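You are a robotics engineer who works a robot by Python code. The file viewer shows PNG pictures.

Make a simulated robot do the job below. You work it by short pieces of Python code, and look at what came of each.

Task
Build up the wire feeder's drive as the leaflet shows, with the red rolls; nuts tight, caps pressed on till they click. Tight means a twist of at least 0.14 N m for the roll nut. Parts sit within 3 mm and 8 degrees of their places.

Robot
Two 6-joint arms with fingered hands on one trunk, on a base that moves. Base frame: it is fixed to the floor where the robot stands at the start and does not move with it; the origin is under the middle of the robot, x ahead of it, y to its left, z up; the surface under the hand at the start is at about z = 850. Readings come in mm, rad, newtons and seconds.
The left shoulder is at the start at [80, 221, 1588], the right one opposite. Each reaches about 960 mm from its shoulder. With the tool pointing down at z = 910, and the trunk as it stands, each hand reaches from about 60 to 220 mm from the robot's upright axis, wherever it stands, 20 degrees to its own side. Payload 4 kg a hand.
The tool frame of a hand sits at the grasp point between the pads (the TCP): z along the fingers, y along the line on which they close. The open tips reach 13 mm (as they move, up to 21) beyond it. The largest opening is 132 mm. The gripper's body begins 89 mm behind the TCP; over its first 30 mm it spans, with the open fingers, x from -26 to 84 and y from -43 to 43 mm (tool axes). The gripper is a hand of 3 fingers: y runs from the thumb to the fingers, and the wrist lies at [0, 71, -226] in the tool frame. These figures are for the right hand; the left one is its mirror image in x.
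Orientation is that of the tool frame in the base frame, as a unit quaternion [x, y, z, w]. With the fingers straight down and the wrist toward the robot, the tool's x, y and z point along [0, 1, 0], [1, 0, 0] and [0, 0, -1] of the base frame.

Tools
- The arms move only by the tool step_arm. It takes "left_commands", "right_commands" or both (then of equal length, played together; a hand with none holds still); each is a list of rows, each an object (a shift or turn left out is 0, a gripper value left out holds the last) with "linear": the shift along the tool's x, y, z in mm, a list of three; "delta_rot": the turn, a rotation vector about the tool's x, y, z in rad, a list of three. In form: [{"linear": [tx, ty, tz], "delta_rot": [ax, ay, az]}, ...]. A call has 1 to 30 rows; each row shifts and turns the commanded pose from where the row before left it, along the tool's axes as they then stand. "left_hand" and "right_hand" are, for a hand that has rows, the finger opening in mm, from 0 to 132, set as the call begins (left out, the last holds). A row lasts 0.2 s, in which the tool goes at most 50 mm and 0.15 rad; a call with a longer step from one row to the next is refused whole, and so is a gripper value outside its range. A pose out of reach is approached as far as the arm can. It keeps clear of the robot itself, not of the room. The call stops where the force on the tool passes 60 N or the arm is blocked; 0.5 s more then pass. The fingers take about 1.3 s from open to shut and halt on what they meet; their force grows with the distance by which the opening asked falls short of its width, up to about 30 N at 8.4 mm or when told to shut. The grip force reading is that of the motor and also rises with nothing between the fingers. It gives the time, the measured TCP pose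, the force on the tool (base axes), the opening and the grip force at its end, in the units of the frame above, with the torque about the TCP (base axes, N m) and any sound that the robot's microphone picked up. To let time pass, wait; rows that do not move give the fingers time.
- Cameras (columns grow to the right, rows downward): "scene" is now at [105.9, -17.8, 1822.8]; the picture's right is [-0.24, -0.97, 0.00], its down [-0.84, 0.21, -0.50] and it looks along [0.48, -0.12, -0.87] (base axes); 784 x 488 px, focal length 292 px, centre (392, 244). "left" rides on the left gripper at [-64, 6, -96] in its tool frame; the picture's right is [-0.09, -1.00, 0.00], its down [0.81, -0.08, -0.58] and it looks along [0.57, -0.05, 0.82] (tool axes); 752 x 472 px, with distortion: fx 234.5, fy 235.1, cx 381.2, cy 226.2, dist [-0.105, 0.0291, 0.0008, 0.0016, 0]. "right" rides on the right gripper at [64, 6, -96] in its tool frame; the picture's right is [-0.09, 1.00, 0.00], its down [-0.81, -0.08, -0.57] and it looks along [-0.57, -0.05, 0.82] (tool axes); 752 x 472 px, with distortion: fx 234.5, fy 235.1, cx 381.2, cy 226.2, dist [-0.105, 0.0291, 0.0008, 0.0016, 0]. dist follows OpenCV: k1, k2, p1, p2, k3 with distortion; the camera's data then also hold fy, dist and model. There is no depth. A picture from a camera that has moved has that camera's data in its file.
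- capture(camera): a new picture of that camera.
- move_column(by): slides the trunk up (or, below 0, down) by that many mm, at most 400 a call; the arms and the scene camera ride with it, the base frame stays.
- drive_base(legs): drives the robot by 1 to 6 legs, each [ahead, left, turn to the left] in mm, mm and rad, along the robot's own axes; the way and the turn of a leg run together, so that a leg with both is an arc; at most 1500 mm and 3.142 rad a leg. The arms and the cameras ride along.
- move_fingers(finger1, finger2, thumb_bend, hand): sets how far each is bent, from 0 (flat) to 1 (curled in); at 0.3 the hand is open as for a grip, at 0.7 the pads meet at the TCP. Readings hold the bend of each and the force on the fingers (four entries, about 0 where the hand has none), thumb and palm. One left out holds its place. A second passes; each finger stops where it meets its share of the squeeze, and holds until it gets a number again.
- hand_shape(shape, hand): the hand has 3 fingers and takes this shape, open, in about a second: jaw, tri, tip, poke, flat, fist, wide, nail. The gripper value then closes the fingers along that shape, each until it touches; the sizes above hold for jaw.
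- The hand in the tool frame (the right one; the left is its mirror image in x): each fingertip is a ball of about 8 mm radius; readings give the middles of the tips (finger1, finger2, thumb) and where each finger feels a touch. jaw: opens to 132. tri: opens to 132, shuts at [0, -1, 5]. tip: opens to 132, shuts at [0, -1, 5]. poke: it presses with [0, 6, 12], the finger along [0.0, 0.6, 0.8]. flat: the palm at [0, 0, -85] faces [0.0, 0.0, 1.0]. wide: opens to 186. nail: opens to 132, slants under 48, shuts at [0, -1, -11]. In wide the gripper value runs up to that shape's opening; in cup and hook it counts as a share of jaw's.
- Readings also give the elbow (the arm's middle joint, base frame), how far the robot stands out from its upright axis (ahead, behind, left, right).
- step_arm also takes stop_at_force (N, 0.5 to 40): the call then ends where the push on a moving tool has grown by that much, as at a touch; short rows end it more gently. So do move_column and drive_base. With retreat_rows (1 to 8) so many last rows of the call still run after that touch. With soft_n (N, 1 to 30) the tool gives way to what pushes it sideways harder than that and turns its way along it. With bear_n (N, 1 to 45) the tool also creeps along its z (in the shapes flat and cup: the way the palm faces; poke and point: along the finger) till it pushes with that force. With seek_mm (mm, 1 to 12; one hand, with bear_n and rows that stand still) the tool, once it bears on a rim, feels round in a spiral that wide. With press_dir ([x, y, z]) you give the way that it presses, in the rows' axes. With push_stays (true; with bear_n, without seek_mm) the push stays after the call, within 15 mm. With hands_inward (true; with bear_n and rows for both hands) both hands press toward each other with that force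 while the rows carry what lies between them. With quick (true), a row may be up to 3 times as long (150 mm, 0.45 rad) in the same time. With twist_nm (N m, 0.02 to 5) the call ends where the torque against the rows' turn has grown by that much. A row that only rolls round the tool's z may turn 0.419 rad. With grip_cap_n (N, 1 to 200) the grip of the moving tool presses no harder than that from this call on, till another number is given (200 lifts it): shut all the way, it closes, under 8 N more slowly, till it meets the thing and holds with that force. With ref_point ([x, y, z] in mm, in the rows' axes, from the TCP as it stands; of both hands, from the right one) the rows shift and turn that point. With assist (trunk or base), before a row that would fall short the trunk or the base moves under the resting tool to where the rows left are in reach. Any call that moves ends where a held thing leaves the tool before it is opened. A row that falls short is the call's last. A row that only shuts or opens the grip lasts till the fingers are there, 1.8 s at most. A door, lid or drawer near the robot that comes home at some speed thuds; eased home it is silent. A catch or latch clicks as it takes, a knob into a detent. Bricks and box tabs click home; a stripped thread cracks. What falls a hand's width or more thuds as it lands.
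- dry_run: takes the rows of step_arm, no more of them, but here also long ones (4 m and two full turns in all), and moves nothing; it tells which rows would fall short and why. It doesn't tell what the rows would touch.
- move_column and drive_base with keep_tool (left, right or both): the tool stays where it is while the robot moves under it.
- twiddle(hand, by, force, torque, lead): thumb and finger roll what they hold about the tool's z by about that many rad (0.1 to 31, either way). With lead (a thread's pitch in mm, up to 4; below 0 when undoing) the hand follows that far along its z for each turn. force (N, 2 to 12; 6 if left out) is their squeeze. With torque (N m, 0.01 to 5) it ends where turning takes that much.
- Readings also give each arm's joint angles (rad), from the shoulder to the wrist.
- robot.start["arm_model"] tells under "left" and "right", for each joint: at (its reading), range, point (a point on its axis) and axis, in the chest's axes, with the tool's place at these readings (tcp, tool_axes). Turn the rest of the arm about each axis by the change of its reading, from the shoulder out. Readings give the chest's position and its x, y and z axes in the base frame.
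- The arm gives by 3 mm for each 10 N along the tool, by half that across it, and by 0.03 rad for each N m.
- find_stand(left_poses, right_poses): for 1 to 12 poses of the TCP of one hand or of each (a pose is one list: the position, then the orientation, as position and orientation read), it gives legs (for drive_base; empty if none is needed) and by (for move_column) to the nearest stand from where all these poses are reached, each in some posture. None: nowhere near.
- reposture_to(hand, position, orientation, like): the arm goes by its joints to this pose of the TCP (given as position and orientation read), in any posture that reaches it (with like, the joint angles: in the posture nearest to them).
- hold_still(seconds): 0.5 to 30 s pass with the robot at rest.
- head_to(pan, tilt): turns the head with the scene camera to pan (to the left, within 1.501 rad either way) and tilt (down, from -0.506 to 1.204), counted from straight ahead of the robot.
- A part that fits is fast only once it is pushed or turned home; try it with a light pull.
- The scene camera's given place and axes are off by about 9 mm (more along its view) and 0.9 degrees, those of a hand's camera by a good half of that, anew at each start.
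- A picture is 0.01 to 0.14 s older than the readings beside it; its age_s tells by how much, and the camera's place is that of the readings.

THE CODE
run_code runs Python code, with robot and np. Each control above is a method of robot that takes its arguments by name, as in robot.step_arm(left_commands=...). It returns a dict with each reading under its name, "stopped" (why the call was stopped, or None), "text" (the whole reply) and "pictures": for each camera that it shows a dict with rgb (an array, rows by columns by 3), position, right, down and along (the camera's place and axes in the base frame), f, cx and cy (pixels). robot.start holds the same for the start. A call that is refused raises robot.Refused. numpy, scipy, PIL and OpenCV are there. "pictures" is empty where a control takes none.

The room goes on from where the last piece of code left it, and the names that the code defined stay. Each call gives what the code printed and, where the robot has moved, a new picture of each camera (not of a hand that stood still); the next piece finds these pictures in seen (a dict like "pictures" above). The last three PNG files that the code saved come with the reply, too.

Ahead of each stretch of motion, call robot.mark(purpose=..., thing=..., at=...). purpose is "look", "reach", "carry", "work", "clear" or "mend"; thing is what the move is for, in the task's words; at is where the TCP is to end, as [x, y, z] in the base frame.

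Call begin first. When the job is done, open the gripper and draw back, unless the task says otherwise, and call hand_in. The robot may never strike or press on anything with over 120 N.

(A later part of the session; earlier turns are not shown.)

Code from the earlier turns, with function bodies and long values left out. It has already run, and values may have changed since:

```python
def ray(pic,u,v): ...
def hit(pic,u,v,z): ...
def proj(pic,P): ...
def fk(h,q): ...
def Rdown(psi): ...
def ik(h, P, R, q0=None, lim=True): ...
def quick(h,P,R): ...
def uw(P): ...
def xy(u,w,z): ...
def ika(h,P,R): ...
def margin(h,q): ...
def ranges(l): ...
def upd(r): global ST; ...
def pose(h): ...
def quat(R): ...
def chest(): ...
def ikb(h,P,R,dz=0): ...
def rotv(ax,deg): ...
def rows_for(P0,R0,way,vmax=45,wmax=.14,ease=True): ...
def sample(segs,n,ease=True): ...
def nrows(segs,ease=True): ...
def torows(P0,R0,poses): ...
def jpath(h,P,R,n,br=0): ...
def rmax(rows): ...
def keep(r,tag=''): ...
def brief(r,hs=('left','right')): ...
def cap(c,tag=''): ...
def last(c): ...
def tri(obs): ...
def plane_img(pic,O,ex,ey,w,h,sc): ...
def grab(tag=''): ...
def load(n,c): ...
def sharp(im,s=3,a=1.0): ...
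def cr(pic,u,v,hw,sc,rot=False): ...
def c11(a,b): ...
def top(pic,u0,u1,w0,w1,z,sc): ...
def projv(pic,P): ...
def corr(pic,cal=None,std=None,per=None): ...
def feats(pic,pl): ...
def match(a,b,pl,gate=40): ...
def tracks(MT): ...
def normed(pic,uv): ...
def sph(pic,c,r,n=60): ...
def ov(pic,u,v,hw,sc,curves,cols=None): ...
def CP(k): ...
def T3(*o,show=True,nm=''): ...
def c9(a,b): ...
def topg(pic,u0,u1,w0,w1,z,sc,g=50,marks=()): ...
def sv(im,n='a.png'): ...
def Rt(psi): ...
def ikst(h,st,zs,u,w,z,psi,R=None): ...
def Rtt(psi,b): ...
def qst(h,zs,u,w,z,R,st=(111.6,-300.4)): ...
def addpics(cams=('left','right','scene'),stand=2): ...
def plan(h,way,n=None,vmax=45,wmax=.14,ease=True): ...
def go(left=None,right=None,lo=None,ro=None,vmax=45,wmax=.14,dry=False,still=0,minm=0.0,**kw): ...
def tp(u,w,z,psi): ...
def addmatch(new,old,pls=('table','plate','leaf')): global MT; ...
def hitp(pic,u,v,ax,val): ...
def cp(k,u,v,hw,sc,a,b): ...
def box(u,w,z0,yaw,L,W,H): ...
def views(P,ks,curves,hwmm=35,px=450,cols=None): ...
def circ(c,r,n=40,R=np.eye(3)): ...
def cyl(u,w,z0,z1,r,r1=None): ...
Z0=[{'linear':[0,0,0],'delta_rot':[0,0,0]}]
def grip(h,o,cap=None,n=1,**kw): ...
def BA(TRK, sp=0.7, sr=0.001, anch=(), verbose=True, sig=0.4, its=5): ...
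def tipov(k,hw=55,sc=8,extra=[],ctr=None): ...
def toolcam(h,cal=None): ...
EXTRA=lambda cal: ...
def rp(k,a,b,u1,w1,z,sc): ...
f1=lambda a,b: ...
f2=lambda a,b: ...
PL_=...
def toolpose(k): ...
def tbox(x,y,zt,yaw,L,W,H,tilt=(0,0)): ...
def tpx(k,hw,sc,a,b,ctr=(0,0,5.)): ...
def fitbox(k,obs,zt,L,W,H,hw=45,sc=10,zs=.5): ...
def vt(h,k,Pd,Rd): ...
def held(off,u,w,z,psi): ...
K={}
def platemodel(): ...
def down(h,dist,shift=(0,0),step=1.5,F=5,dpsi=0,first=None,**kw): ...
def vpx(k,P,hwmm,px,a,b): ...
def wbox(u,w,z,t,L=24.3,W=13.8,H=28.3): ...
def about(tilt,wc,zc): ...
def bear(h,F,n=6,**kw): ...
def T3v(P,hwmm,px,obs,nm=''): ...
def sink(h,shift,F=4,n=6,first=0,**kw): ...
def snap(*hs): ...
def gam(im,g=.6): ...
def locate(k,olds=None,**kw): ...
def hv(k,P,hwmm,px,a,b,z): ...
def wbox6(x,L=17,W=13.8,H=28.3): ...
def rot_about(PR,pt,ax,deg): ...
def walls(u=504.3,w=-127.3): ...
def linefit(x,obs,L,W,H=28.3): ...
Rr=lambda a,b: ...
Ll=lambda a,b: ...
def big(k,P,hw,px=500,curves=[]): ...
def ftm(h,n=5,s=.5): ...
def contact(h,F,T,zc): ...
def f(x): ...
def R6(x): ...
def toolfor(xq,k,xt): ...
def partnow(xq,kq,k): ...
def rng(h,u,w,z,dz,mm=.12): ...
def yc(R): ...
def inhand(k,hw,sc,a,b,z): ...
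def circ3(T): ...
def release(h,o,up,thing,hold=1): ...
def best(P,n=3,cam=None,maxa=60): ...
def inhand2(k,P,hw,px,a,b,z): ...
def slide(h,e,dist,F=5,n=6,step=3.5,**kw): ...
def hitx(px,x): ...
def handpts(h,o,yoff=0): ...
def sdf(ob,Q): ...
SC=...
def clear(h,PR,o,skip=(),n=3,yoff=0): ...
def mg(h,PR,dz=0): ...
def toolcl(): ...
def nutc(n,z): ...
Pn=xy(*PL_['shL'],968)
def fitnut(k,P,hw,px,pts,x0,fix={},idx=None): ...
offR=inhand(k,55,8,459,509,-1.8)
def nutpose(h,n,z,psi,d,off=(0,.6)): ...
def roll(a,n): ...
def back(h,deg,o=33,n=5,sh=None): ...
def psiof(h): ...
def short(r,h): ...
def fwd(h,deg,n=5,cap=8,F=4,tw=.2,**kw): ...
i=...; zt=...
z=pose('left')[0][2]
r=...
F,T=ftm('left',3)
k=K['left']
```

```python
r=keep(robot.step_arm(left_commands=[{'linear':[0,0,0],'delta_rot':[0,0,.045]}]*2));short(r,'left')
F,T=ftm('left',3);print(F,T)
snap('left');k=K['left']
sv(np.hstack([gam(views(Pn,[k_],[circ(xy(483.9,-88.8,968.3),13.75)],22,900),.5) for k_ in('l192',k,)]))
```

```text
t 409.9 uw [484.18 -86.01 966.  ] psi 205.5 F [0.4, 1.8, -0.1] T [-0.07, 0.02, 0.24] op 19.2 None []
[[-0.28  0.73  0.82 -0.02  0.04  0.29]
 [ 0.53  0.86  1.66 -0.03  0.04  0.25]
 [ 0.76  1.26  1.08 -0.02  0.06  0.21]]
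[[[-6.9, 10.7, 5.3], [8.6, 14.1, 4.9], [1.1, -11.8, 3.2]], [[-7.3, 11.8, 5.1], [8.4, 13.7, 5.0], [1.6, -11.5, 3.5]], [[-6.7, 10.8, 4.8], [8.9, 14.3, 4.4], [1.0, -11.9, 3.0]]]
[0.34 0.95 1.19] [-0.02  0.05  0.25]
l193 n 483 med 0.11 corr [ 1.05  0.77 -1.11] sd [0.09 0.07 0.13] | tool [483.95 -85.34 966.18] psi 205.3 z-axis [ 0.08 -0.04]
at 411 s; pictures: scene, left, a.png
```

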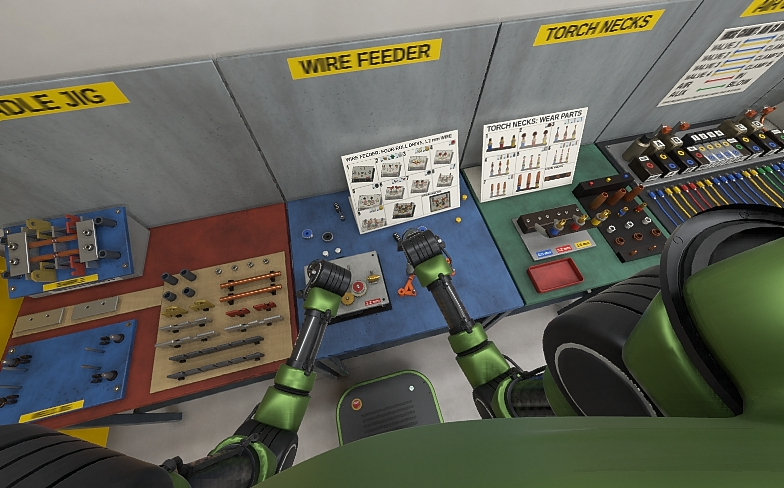

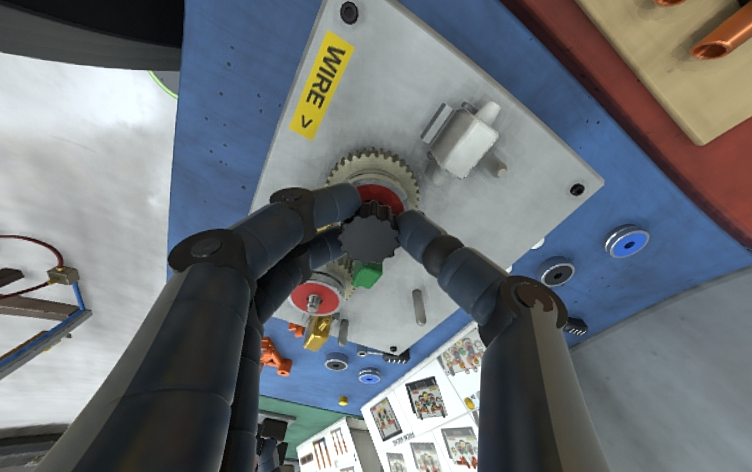

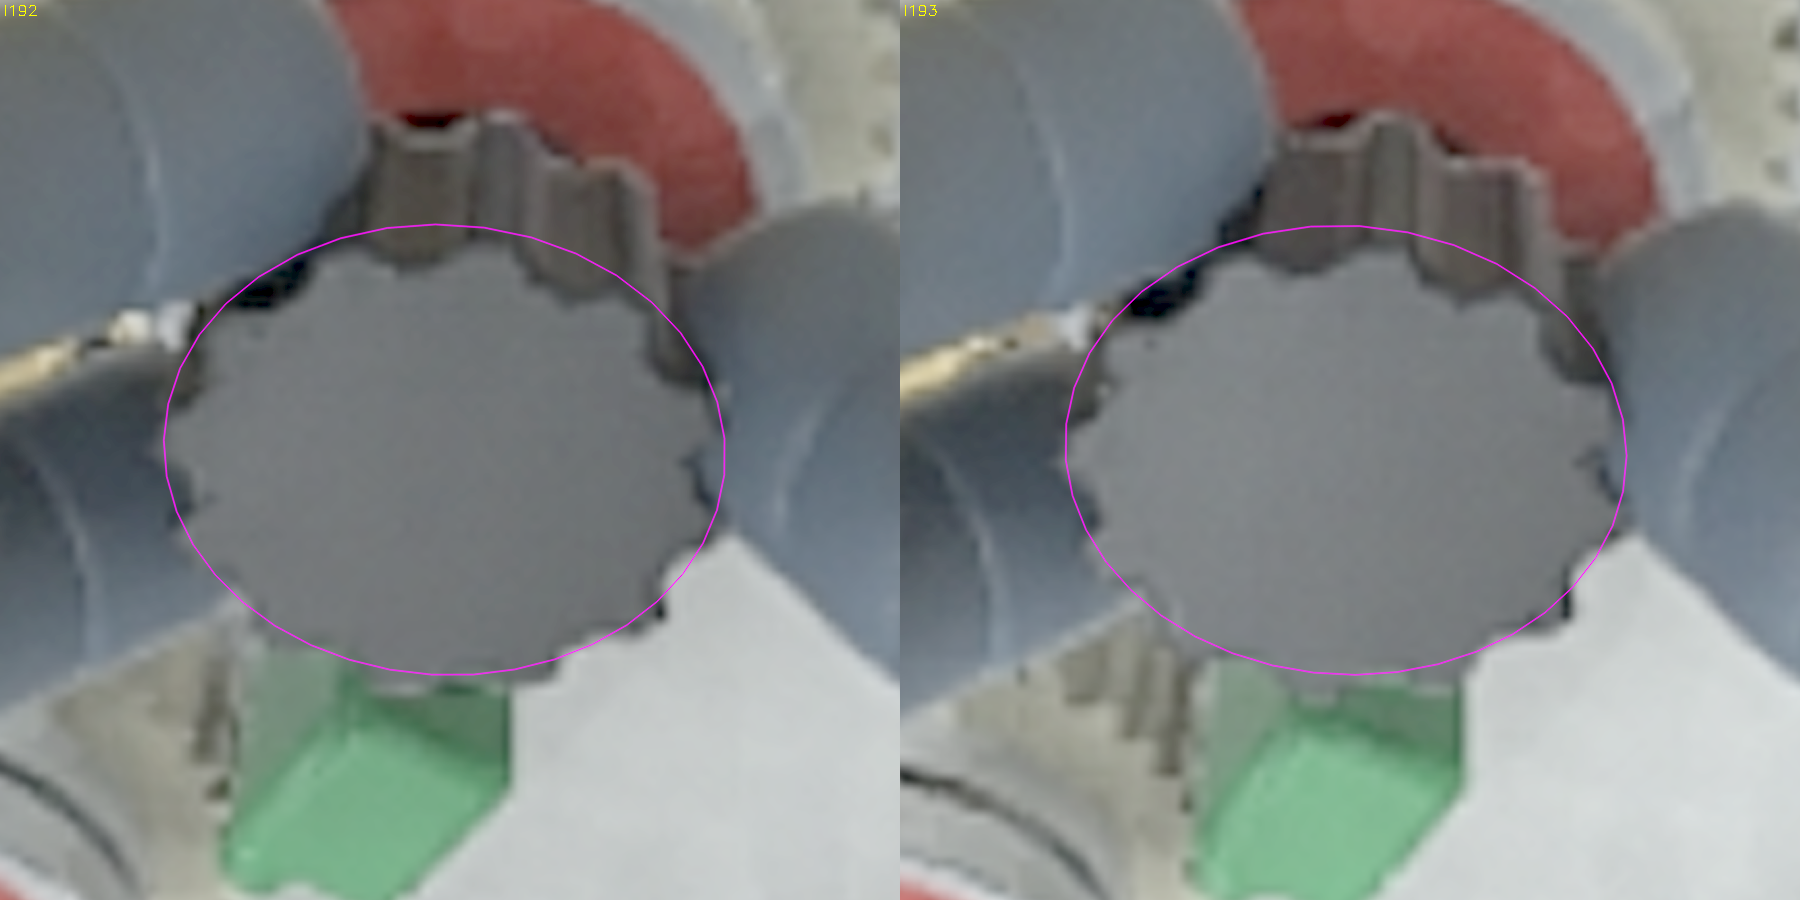

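```python
SC['nutL']=('c',483.8,-88.4,947,970,14);SC.pop('nutA');SC.pop('nutB')
r=release('left',36,32,'roll nut')
PhR,RhR=held(offR,*PL_['shR'],979.5,196)
WL=[tp(560,-20,1010,200),tp(640,10,1010,196)];WR=[tp(490,-280,1004,180),(PhR+xy(2,-18,14),Rt(194)),(PhR,RhR)]
print([clear('right',tp(*PL_['shR'],966,p_),33,('shR',),2) for p_ in(100,130,160,196)])
robot.mark(purpose='carry',thing='roll nut',at=PhR.tolist())
r=go(left=WL,right=WR,vmax=35)
snap('right');k=K['right']
Pv,Rv=toolpose(k);print(uw(Pv+Rv@offR),PL_['shR'])
sv(np.hstack([gam(tipov(k,55,7,extra=[circ(offR,13.7)]),.6),big(k,xy(*PL_['shR'],960),45,770,platemodel()+cyl(*PL_['shR'],934,947.8,20)+[circ(xy(483.9,-88.6,969.8),13.75)])]))
```

```text
stopped: None | t 413.5 | chest [74.2, -157.8, 1578.9]
left [490.4  22.8 997.4] uw [483.26 -86.41 997.4 ] psi -142.6 tilt 0.1 F [0.6, 0.1, 0.3] T [0.03, -0.02, -0.01] open 36.9 grip 0.1
  > left joints allow a turn about the tool's z of: [0.698, -1.047]
[[(5.9, 'sockM'), (7.5, 'redR')], [(7.5, 'redR'), (10.8, 'sockRt')], [(7.5, 'redR'), (18.2, 'sockRt')], [(7.5, 'redR'), (12.9, 'sockMt')]]
stopped: None | t 415.5 | chest [76.0, -156.6, 1579.8]
left [ 622.4  152.  1010.1] uw [ 640.61   10.33 1010.1 ] psi -151.0 tilt 0.1 F [-1.3, -0.1, 0.2] T [-0.02, -0.01, 0.0] open 37.1 grip 0.1
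right [511.1 -55.3 979.3] uw [ 486.15 -167.16  979.3 ] psi -151.2 tilt 0.2 F [-0.5, 0.1, -0.2] T [-0.02, 0.01, -0.04] open 21.2 grip 20.1
  > left joints allow a turn about the tool's z of: [0.175, -1.745]
  > right joints allow a turn about the tool's z of: [1.745, -0.175]
r194 n 196 med 0.17 corr [-0.39  0.02  0.07] sd [0.16 0.12 0.17] | tool [ 486.42 -166.96  980.07] psi 195.9 z-axis [-0.2   0.05]
[ 485.17 -166.34  981.88] (483.5, -167.4)
at 416 s; pictures: scene, right, left, a.png
```

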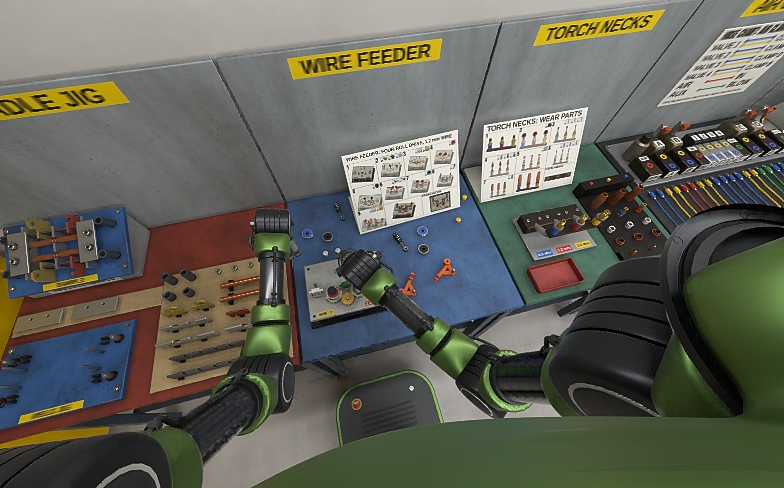

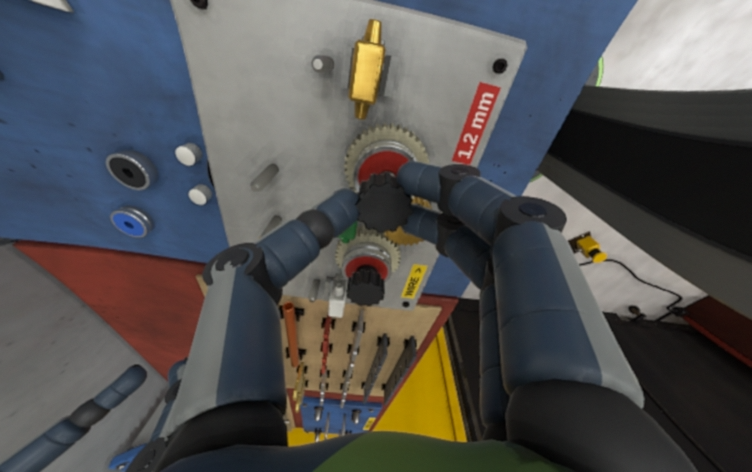

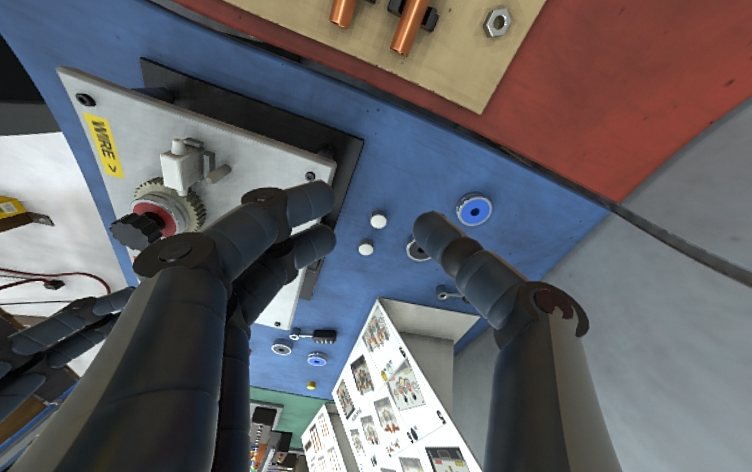

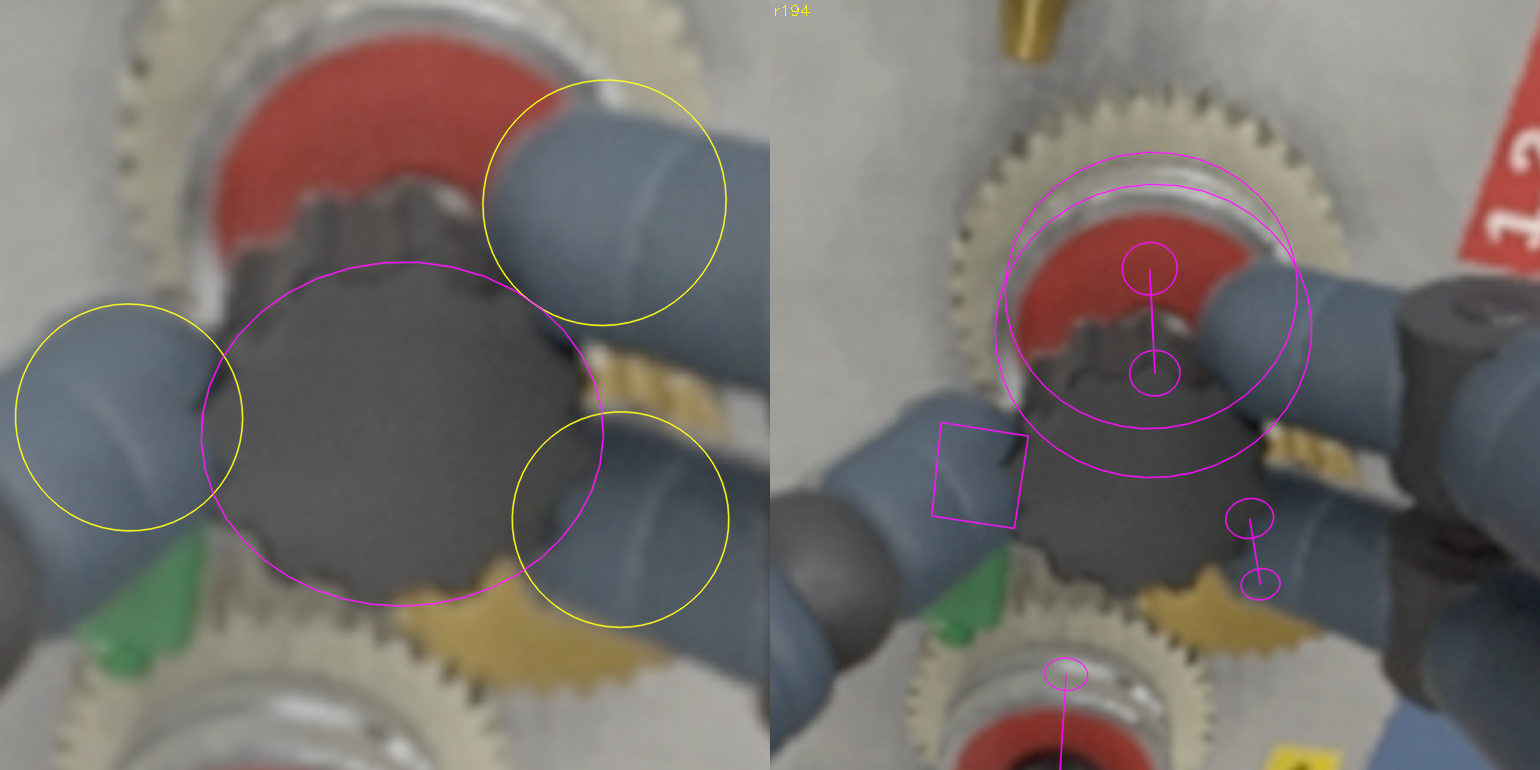

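```python
robot.mark(purpose='carry',thing='roll nut',at=(PhR-[0,0,8]).tolist())
r=sink('right',(-2.1,-1.4),F=4,n=8,first=1,soft_n=1)
snap('right');k=K['right']
Pv,Rv=toolpose(k);print(uw(Pv+Rv@offR),PL_['shR'],uw(Pv))
Pn=xy(*PL_['shR'],968)
sv(gam(views(Pn,[k],[circ(xy(*PL_['shR'],974),13.75)],22,900),.5))
```

```text
stopped: None | t 417.5 | chest [75.7, -156.3, 1579.8]
right [510.1 -57.6 974.8] uw [ 484.66 -169.18  974.8 ] psi -151.3 tilt 0.3 F [-0.7, 1.2, 4.3] T [0.06, 0.01, -0.03] open 21.8 grip 20.6
  > right joints allow a turn about the tool's z of: [1.745, -0.175]
  sank 4.5 ff [10.7, 10.7, 0.0, 0.0, 19.2, 0.0]
r195 n 186 med 0.14 corr [-0.03 -0.34  0.81] sd [0.16 0.11 0.17] | tool [ 484.31 -168.22  974.23] psi 195.8 z-axis [-0.1   0.18]
[ 483.05 -167.61  976.03] (483.5, -167.4) [ 484.31 -168.22  974.23]
at 418 s; pictures: scene, right, a.png
```

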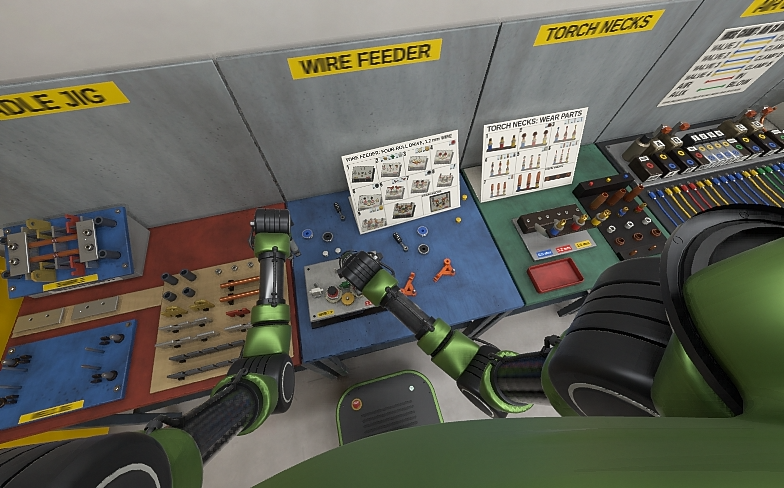

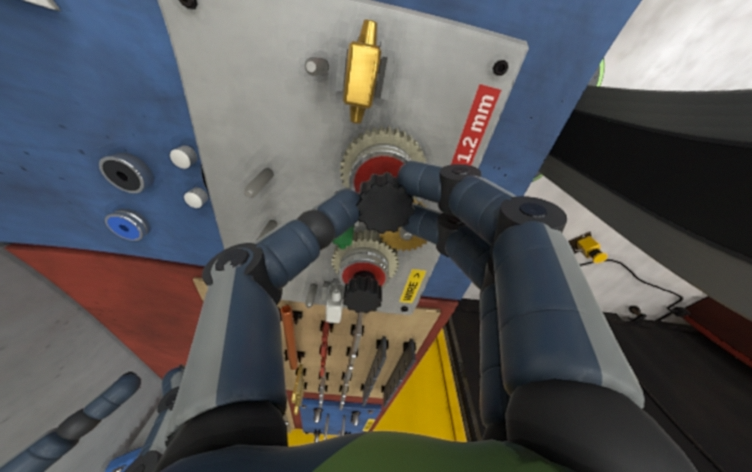

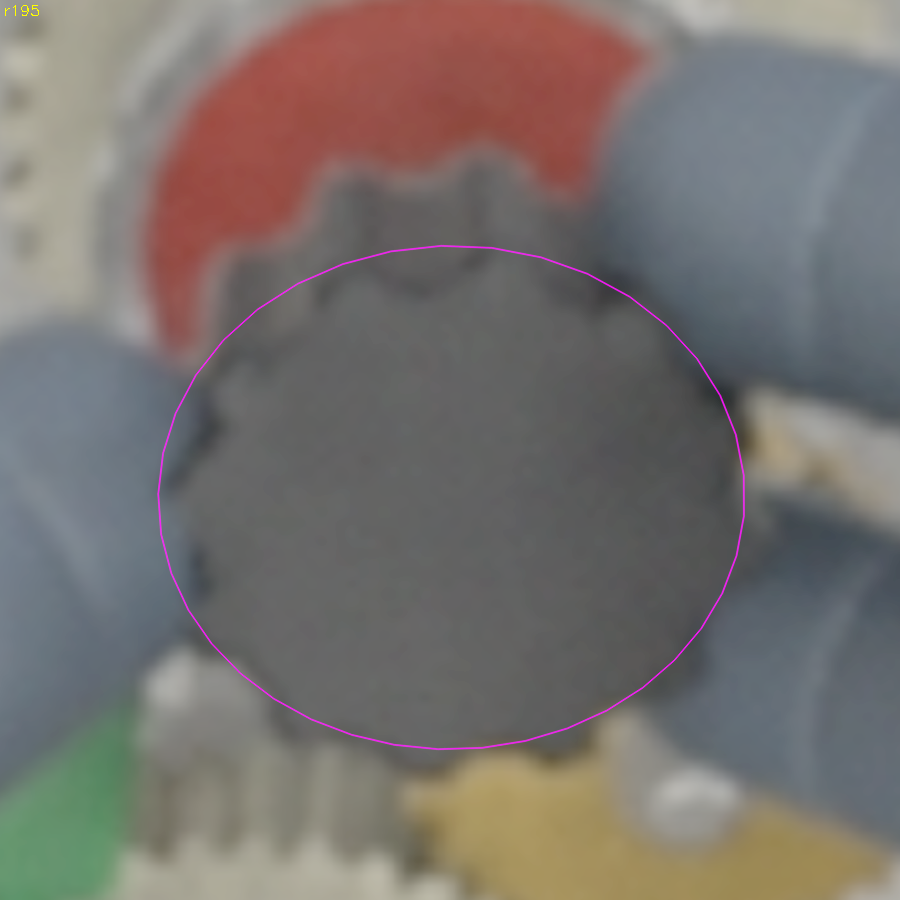

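```python
robot.mark(purpose='work',thing='roll nut',at=xy(*PL_['shR'],967).tolist())
try:
    r=keep(robot.step_arm(right_commands=roll(np.radians(92),6),bear_n=4,twist_nm=.2,ref_point=[-.6,1.0,0]))
except robot.Refused as e:
    print(e);r=keep(robot.step_arm(right_commands=roll(np.radians(92),6),bear_n=4,twist_nm=.2))
short(r,'right')
snap('right');k=K['right']
Pv,Rv=toolpose(k);print(uw(Pv+Rv@offR),PL_['shR'],uw(Pv))
sv(gam(views(Pn,[k],[circ(xy(*PL_['shR'],974),13.75)],22,900),.5))
```

```text
t 419.5 uw [ 482.74 -169.97  971.4 ] psi 103.7 F [-0.9, 2.4, 2.0] T [0.11, 0.02, 0.04] op 21.9 None []
r196 n 314 med 0.14 corr [ 1.32 -0.42 -0.38] sd [0.08 0.06 0.12] | tool [ 483.57 -168.11  971.51] psi 103.6 z-axis [0.06 0.09]
[ 484.23 -166.88  973.32] (483.5, -167.4) [ 483.57 -168.11  971.51]
at 420 s; pictures: scene, right, a.png
```

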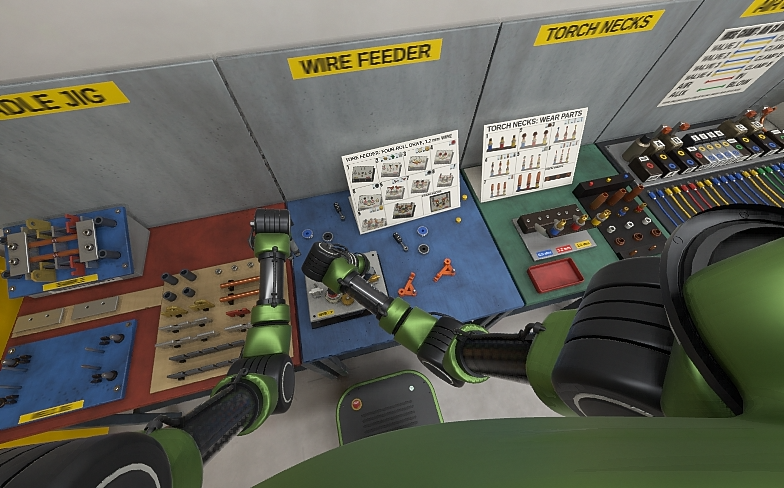

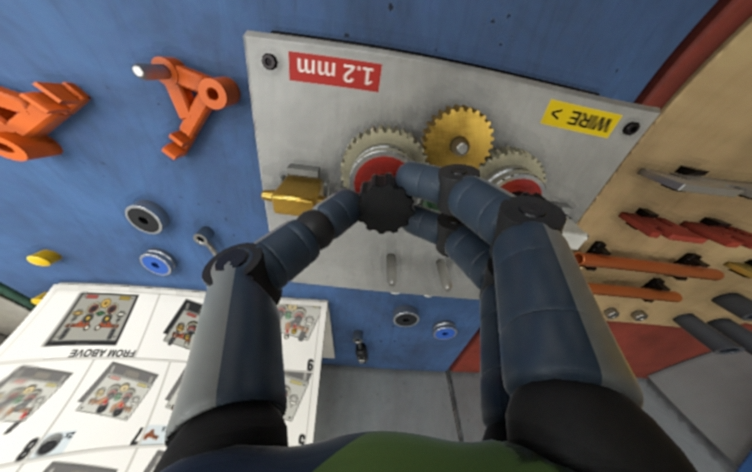

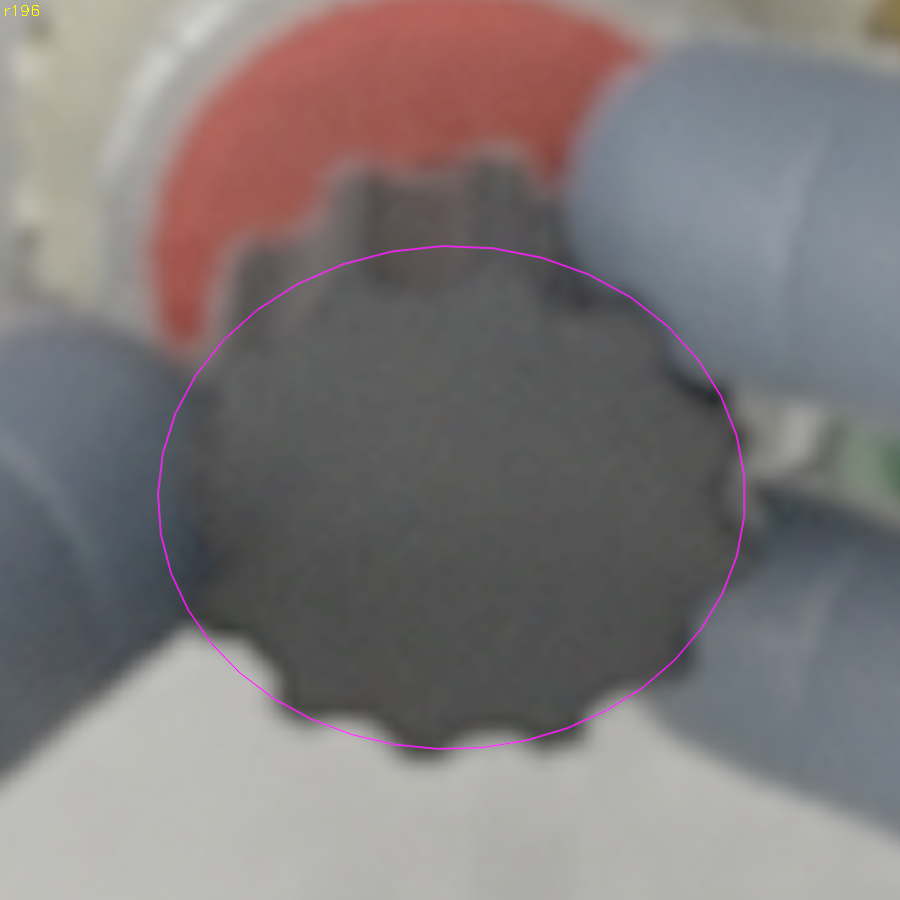

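```python
def strokes(h,hi,zt,n,xy0):
    for i in range(n):
        P=pose(h)[0];sh=np.array([0,0,zt-P[2]]);l=xy(*xy0,0)[:2]-P[:2]
        if np.linalg.norm(l)>2.5: sh[:2]=l*.6
        r=back(h,hi-psiof(h),sh=sh+[0,0,.6] if (sh[2]>1.5 or sh[:2].any()) else None)
        r=fwd(h,92,F=3);zt-=.32
        if r['stopped'] or abs(r[h+'_ft_torque'][2])>.11:return i+1,zt,True
    return n,zt,False
res=strokes('right',196,971.3,7,(483.5,-169));print(res)
snap('right');k=K['right']
sv(np.hstack([gam(views(Pn,[k_],[circ(xy(*PL_['shR'],974),13.75)],22,900),.5) for k_ in('r196',k)]))
```

```text
t 426.5 uw [ 481.71 -168.61  966.8 ] psi 104.5 F [-6.2, 2.2, 1.9] T [0.04, 0.03, 0.05] op 20.4 None []
t 432.6 uw [ 480.65 -168.78  969.  ] psi 103.9 F [-7.2, 0.8, 3.0] T [0.05, 0.01, 0.04] op 18.3 None []
t 438.7 uw [ 482.45 -169.91  969.1 ] psi 103.9 F [-10.4, -0.4, 3.7] T [0.06, 0.06, 0.04] op 19.7 None []
t 445.5 uw [ 481.6  -171.36  965.7 ] psi 104.3 F [-8.6, -3.2, 3.6] T [-0.02, 0.03, 0.05] op 19.8 None []
t 451.7 uw [ 483.86 -170.43  968.8 ] psi 103.7 F [-6.1, -6.2, 4.1] T [0.0, 0.05, 0.02] op 20.4 None []
t 458.3 uw [ 482.38 -171.12  966.  ] psi 104.0 F [-10.3, -5.6, 4.6] T [-0.04, 0.07, 0.07] op 21.5 None []
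t 463.9 uw [ 482.6 -172.4  967.5] psi 104.0 F [-9.3, -5.8, 5.4] T [-0.03, 0.05, 0.05] op 20.9 None []
(7, 969.0599999999996, False)
r197 n 299 med 0.13 corr [-0.45 -0.11 -0.46] sd [0.09 0.1  0.17] | tool [ 483.07 -169.7   968.05] psi 104.1 z-axis [-0.49 -0.34]
at 464 s; pictures: scene, right, a.png
```

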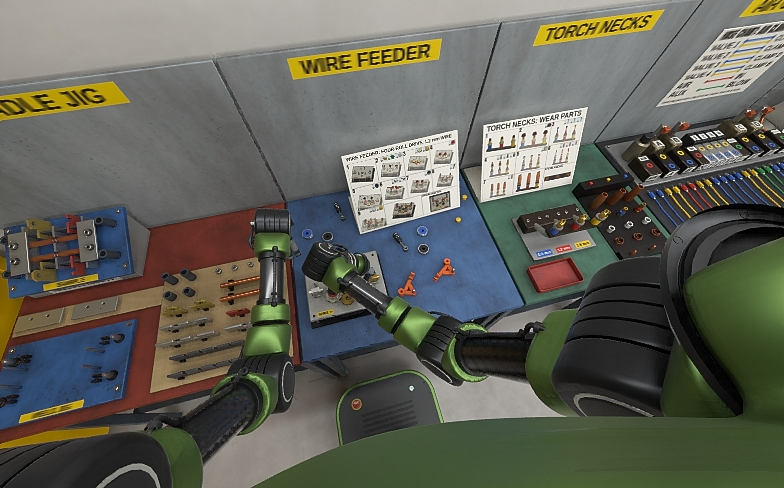

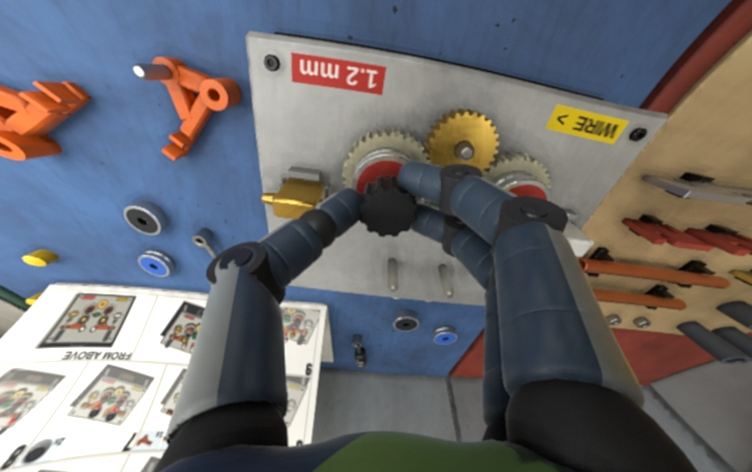

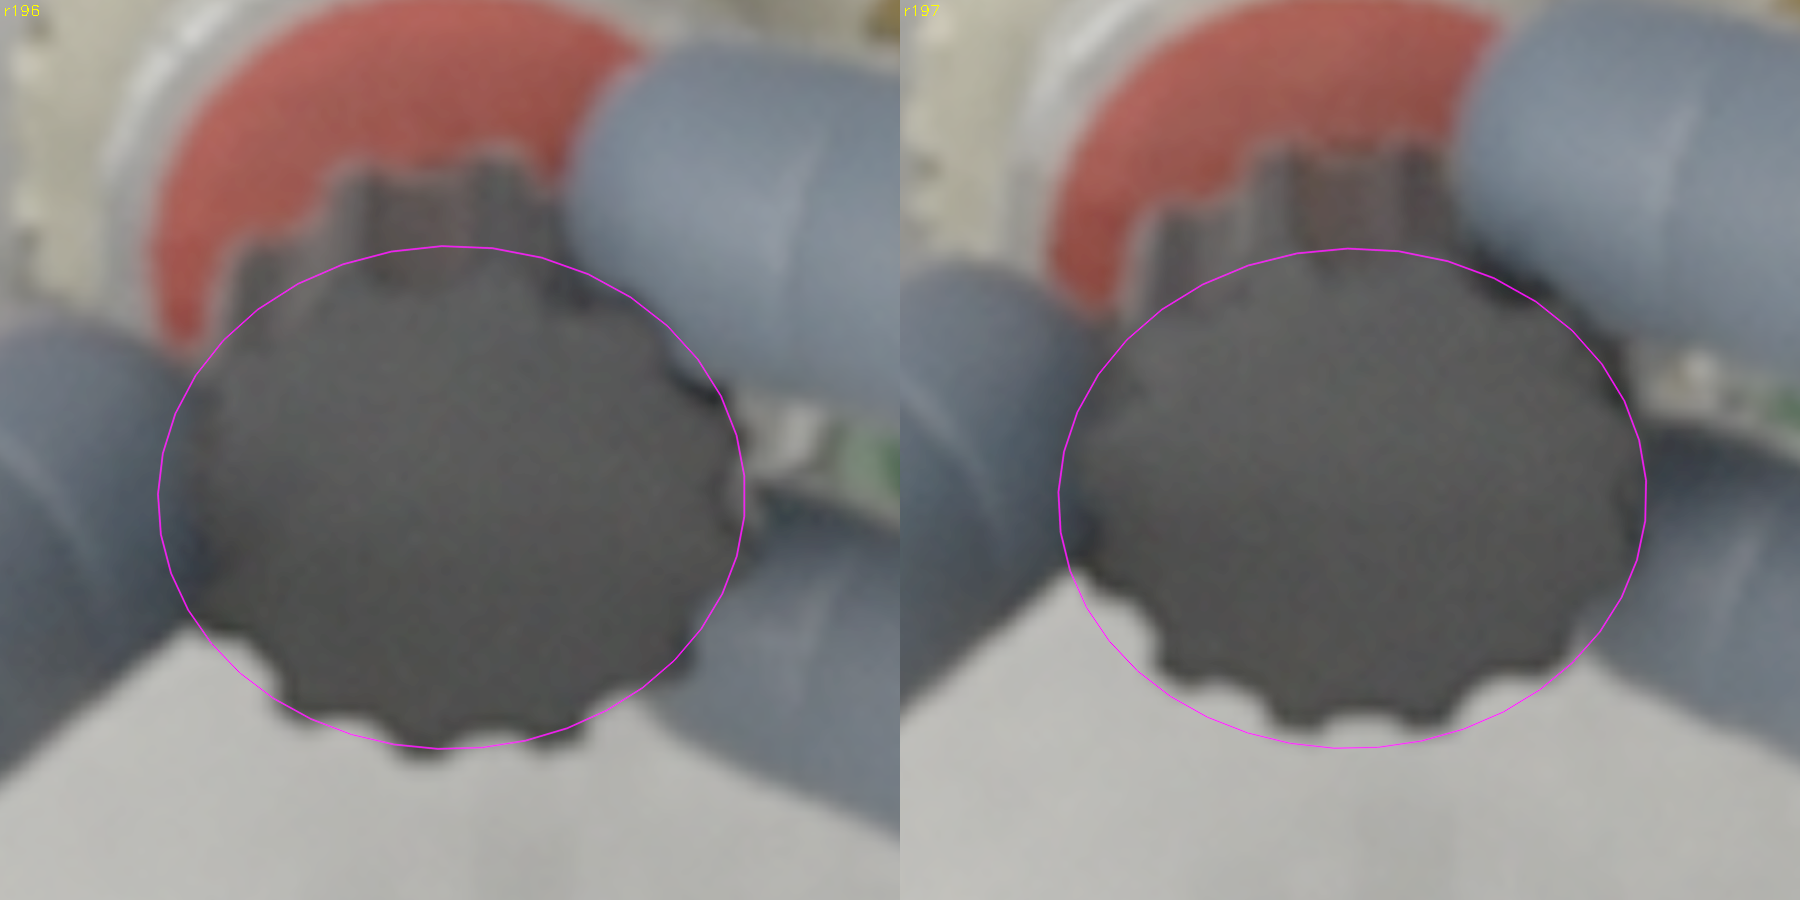

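```python
import io,contextlib
def qsnap(*hs):
    with contextlib.redirect_stdout(io.StringIO()): snap(*hs)
def strokes(h,n_,hi,zt,n):
    for i in range(n):
        qsnap(h);Pv,Rv=toolpose(K[h]);sh=xy(*PL_[n_],zt)-Pv;sh[:2]*=.6
        r=back(h,hi-psiof(h),sh=sh+[0,0,.6] if (sh[2]>1.5 or np.linalg.norm(sh[:2])>1.2) else None)
        qsnap(h);Pv,Rv=toolpose(K[h]);e=Rv.T@(xy(*PL_[n_],Pv[2])-Pv);e[2]=0;print('  off',e[:2],'z',round(Pv[2],1),end=' ')
        r=fwd(h,92,F=3,ref_point=e.tolist());zt-=.32
        if r['stopped'] or abs(r[h+'_ft_torque'][2])>.11:return i+1,zt,True
    return n,zt,False
res=strokes('right','shR',196,969,10);print(res)
snap('right');k=K['right']
sv(np.hstack([gam(views(Pn,[k_],[circ(xy(*PL_['shR'],969.5),13.75)],22,900),.5) for k_ in(k,)]))
```

```text
off [-0.38  4.8 ] z 970.0 t 469.9 uw [ 482.92 -172.78  968.4 ] psi 103.8 F [-3.6, 0.6, 2.2] T [0.05, 0.03, 0.07] op 21.0 None []
  off [-2.49 -0.6 ] z 969.5 t 476.9 uw [ 480.49 -166.8   966.8 ] psi 103.9 F [-1.7, -0.3, 2.4] T [-0.03, 0.01, 0.05] op 21.4 None []
  off [-0.79 -0.74] z 969.5 t 482.7 uw [ 482.16 -168.    966.2 ] psi 103.8 F [-0.4, 1.6, 2.3] T [-0.01, 0.02, 0.01] op 23.7 None []
  off [-0.9  -0.17] z 969.3 t 488.3 uw [ 481.16 -167.46  967.9 ] psi 104.4 F [-1.3, 1.3, 2.8] T [0.01, -0.02, 0.02] op 20.2 None []
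  off [0.22 0.05] z 967.3 t 494.1 uw [ 482.61 -166.46  965.6 ] psi 104.0 F [-1.0, 2.2, 1.6] T [0.03, 0.05, 0.04] op 20.7 None []
  off [-1.46 -0.29] z 968.1 t 499.8 uw [ 483.11 -166.98  964.8 ] psi 104.2 F [-1.0, 0.3, 2.2] T [0.0, 0.01, 0.01] op 18.3 None []
  off [-0.8  -0.63] z 967.7 t 506.1 uw [ 482.2  -167.39  965.6 ] psi 103.9 F [-1.1, 1.1, 1.8] T [0.02, -0.02, 0.03] op 18.7 None []
  off [-0.63 -0.11] z 967.2 t 511.8 uw [ 481.36 -167.92  964.1 ] psi 103.8 F [-3.1, -0.4, 1.8] T [0.01, 0.06, 0.13] op 21.3 None []
(8, 966.4399999999996, True)
r214 n 282 med 0.11 corr [-0.63  0.26  0.43] sd [0.09 0.1  0.17] | tool [ 481.84 -167.34  964.57] psi 103.9 z-axis [ 0.23 -0.03]
at 512 s; pictures: scene, right, a.png
```

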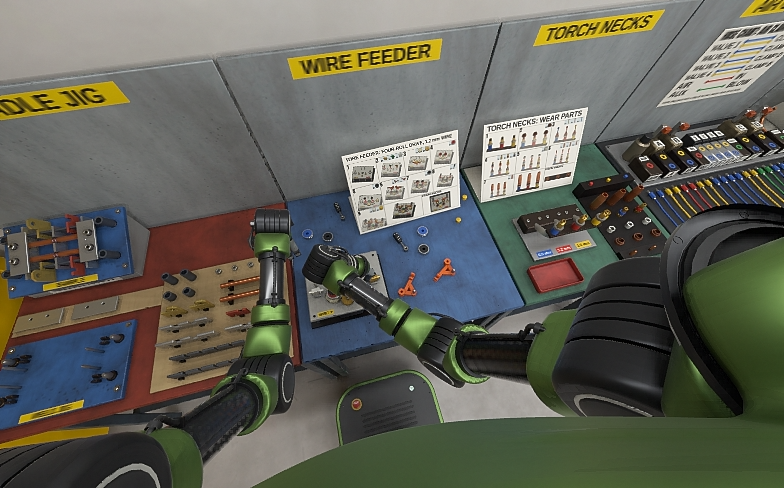

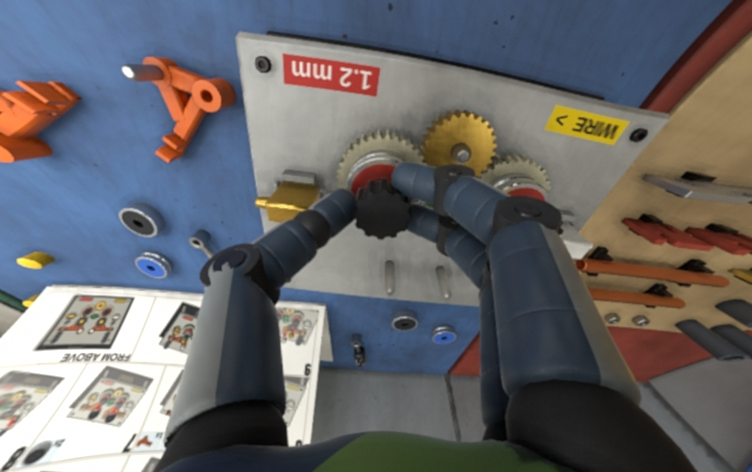

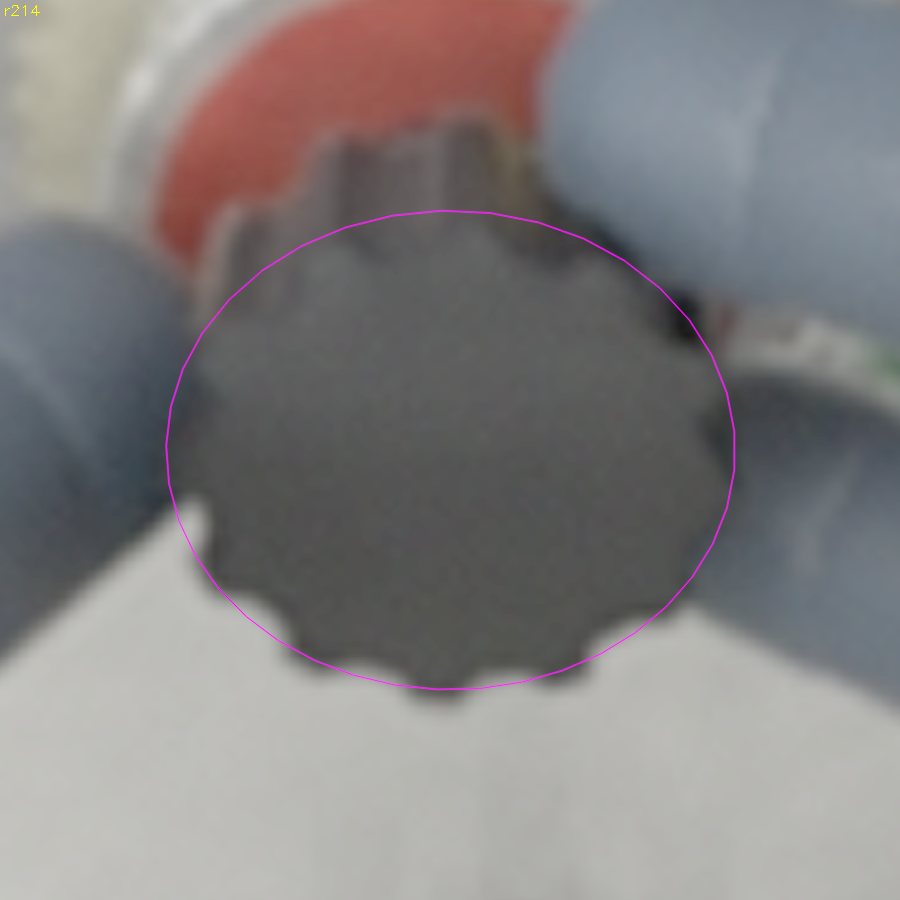

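```python
Pv,Rv=toolpose(K['right']);sh=xy(*PL_['shR'],967.3)-Pv;sh[:2]*=.6
r=back('right',50,n=3,sh=sh);short(r,'right')
qsnap('right');Pv,Rv=toolpose(K['right']);e=Rv.T@(xy(*PL_['shR'],Pv[2])-Pv);e[2]=0;print(e)
r=keep(robot.step_arm(right_commands=Z0+[{'linear':[0,0,0],'delta_rot':[0,0,.06]}]*13,right_hand=0,grip_cap_n=16,twist_nm=.26,ref_point=e.tolist()));short(r,'right');print(r['text'].split('head pan')[1])
F,T=ftm('right',3);print(F,T)
snap('right');k=K['right']
sv(np.hstack([gam(views(Pn,[k_],[circ(xy(*PL_['shR'],969.5),13.75)],22,900),.5) for k_ in(k,)]))
```

```text
t 514.2 uw [ 483.35 -167.75  966.  ] psi 153.6 F [0.2, 0.0, -0.6] T [0.02, 0.01, -0.01] op 31.8 None []
[0.62 0.34 0.  ]
t 518.1 uw [ 483.51 -169.74  965.  ] psi 125.5 F [0.7, -2.7, 0.7] T [0.0, 0.03, 0.13] op 20.9 stopped in row 12 (right hand): the torque grew by the amount asked; the commanded pose is now the measured one []
, tilt: [-0.243, 1.047]
stopped in row 12 (right hand): the torque grew by the amount asked; the commanded pose is now the measured one
[[-0.14 -2.67  0.02  0.    0.03  0.11]
 [-0.1  -2.52  0.1   0.01 -0.03  0.14]
 [ 0.06 -2.77  0.22  0.01 -0.01  0.1 ]]
[[[8.6, 10.9, 4.6], [-8.9, 11.9, 5.5], [-0.3, -11.9, 3.2]], [[8.3, 10.2, 3.6], [-8.8, 11.9, 5.1], [0.1, -11.6, 2.8]], [[7.9, 10.5, 4.2], [-9.2, 12.4, 4.4], [0.3, -12.2, 3.0]]]
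[-0.06 -2.65  0.11] [ 0.01 -0.    0.12]
r216 n 281 med 0.1 corr [-0.81 -0.06  0.23] sd [0.08 0.1  0.14] | tool [ 483.22 -168.55  965.87] psi 125.4 z-axis [-0.25 -0.03]
at 520 s; pictures: scene, right, a.png
```

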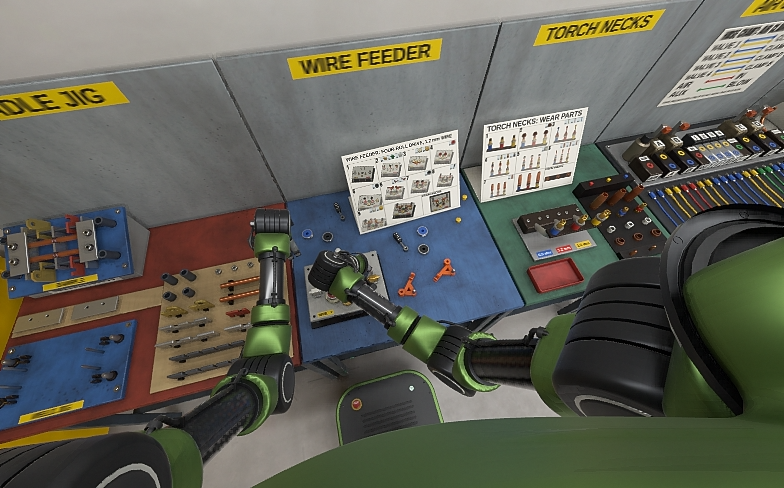

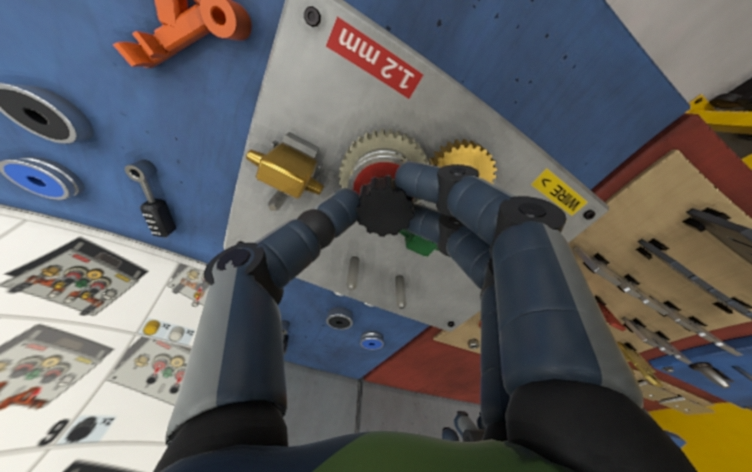

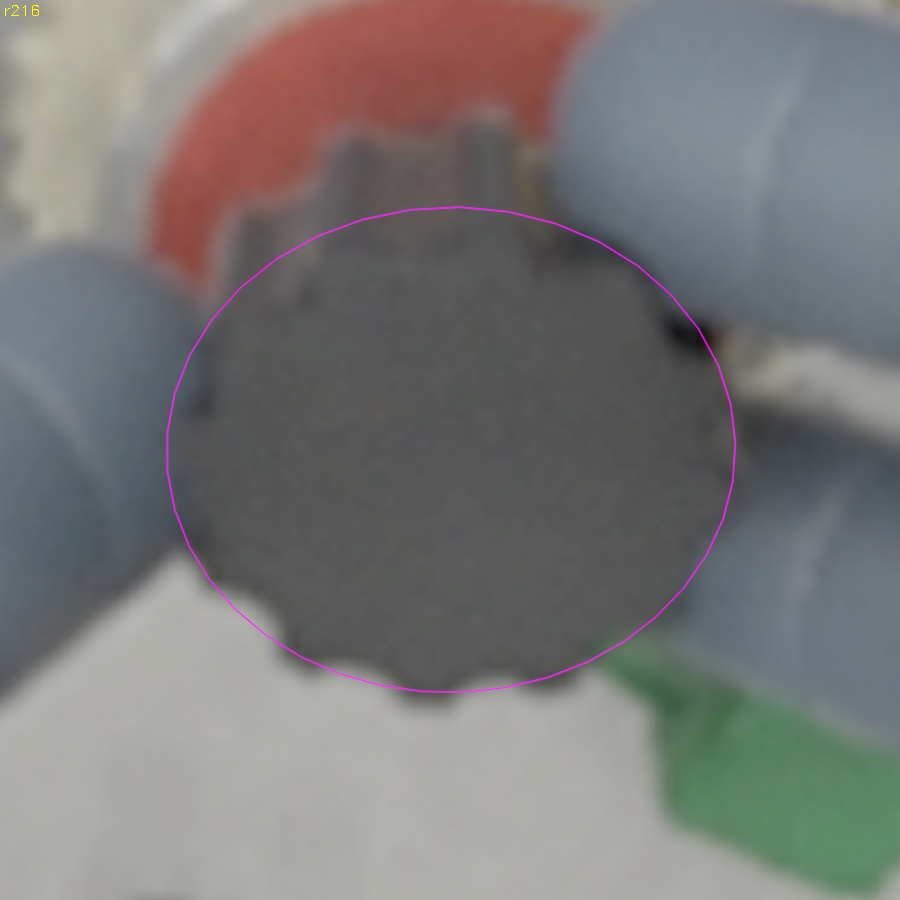

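```python
r=keep(robot.step_arm(right_commands=[{'linear':[0,0,0],'delta_rot':[0,0,.042]}]*2));short(r,'right')
F,T=ftm('right',3);print(F,T)
# the orange arms, from stored pictures
PaA=xy(480,-335,865);PaB=xy(500,-480,865)
print(best(PaA,14),best(PaB,14))
```

```text
t 520.7 uw [ 483.14 -169.55  964.9 ] psi 121.0 F [-0.3, -1.4, 1.7] T [-0.01, -0.03, 0.3] op 19.7 None []
[[ 0.29 -1.76  2.11 -0.01  0.01  0.28]
 [ 0.16 -2.22  1.83 -0.02 -0.01  0.3 ]
 [ 0.32 -1.91  2.12 -0.01 -0.05  0.32]]
[[[8.0, 11.0, 3.6], [-8.1, 12.3, 4.0], [-0.2, -11.7, 3.4]], [[7.8, 10.8, 4.1], [-9.1, 12.1, 5.0], [0.0, -11.7, 2.6]], [[7.6, 11.0, 4.4], [-9.6, 12.6, 4.9], [-0.2, -11.8, 3.0]]]
[ 0.26 -1.96  2.02] [-0.01 -0.02  0.3 ]
[(123, 'r160', 575, 79), (153, 'r159', 521, 77), (244, 'r188', 395, 134), (246, 'r216', 175, 24), (258, 'r200', 191, 115), (259, 'r208', 181, 115), (259, 'r214', 183, 117), (260, 'r197', 190, 116), (260, 'r210', 182, 117), (260, 'r212', 182, 116), (261, 'r202', 184, 118), (261, 'r204', 183, 117), (261, 'r206', 183, 115), (263, 'r196', 189, 115)] [(192, 'r165', 594, 68), (256, 'r171', 706, 146), (359, 'l174', 97, 300), (360, 'r164', 479, 65), (467, 'r7', 219, 24), (469, 'l178', 90, 331), (478, 'l173', 372, 393), (480, 'l172', 372, 389), (481, 'l184', 221, 339), (483, 'l177', 336, 382), (484, 'l183', 223, 335), (485, 'l192', 251, 356), (488, 'l193', 270, 361), (489, 'l191', 394, 376)]
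at 522 s; pictures: scene, right
```

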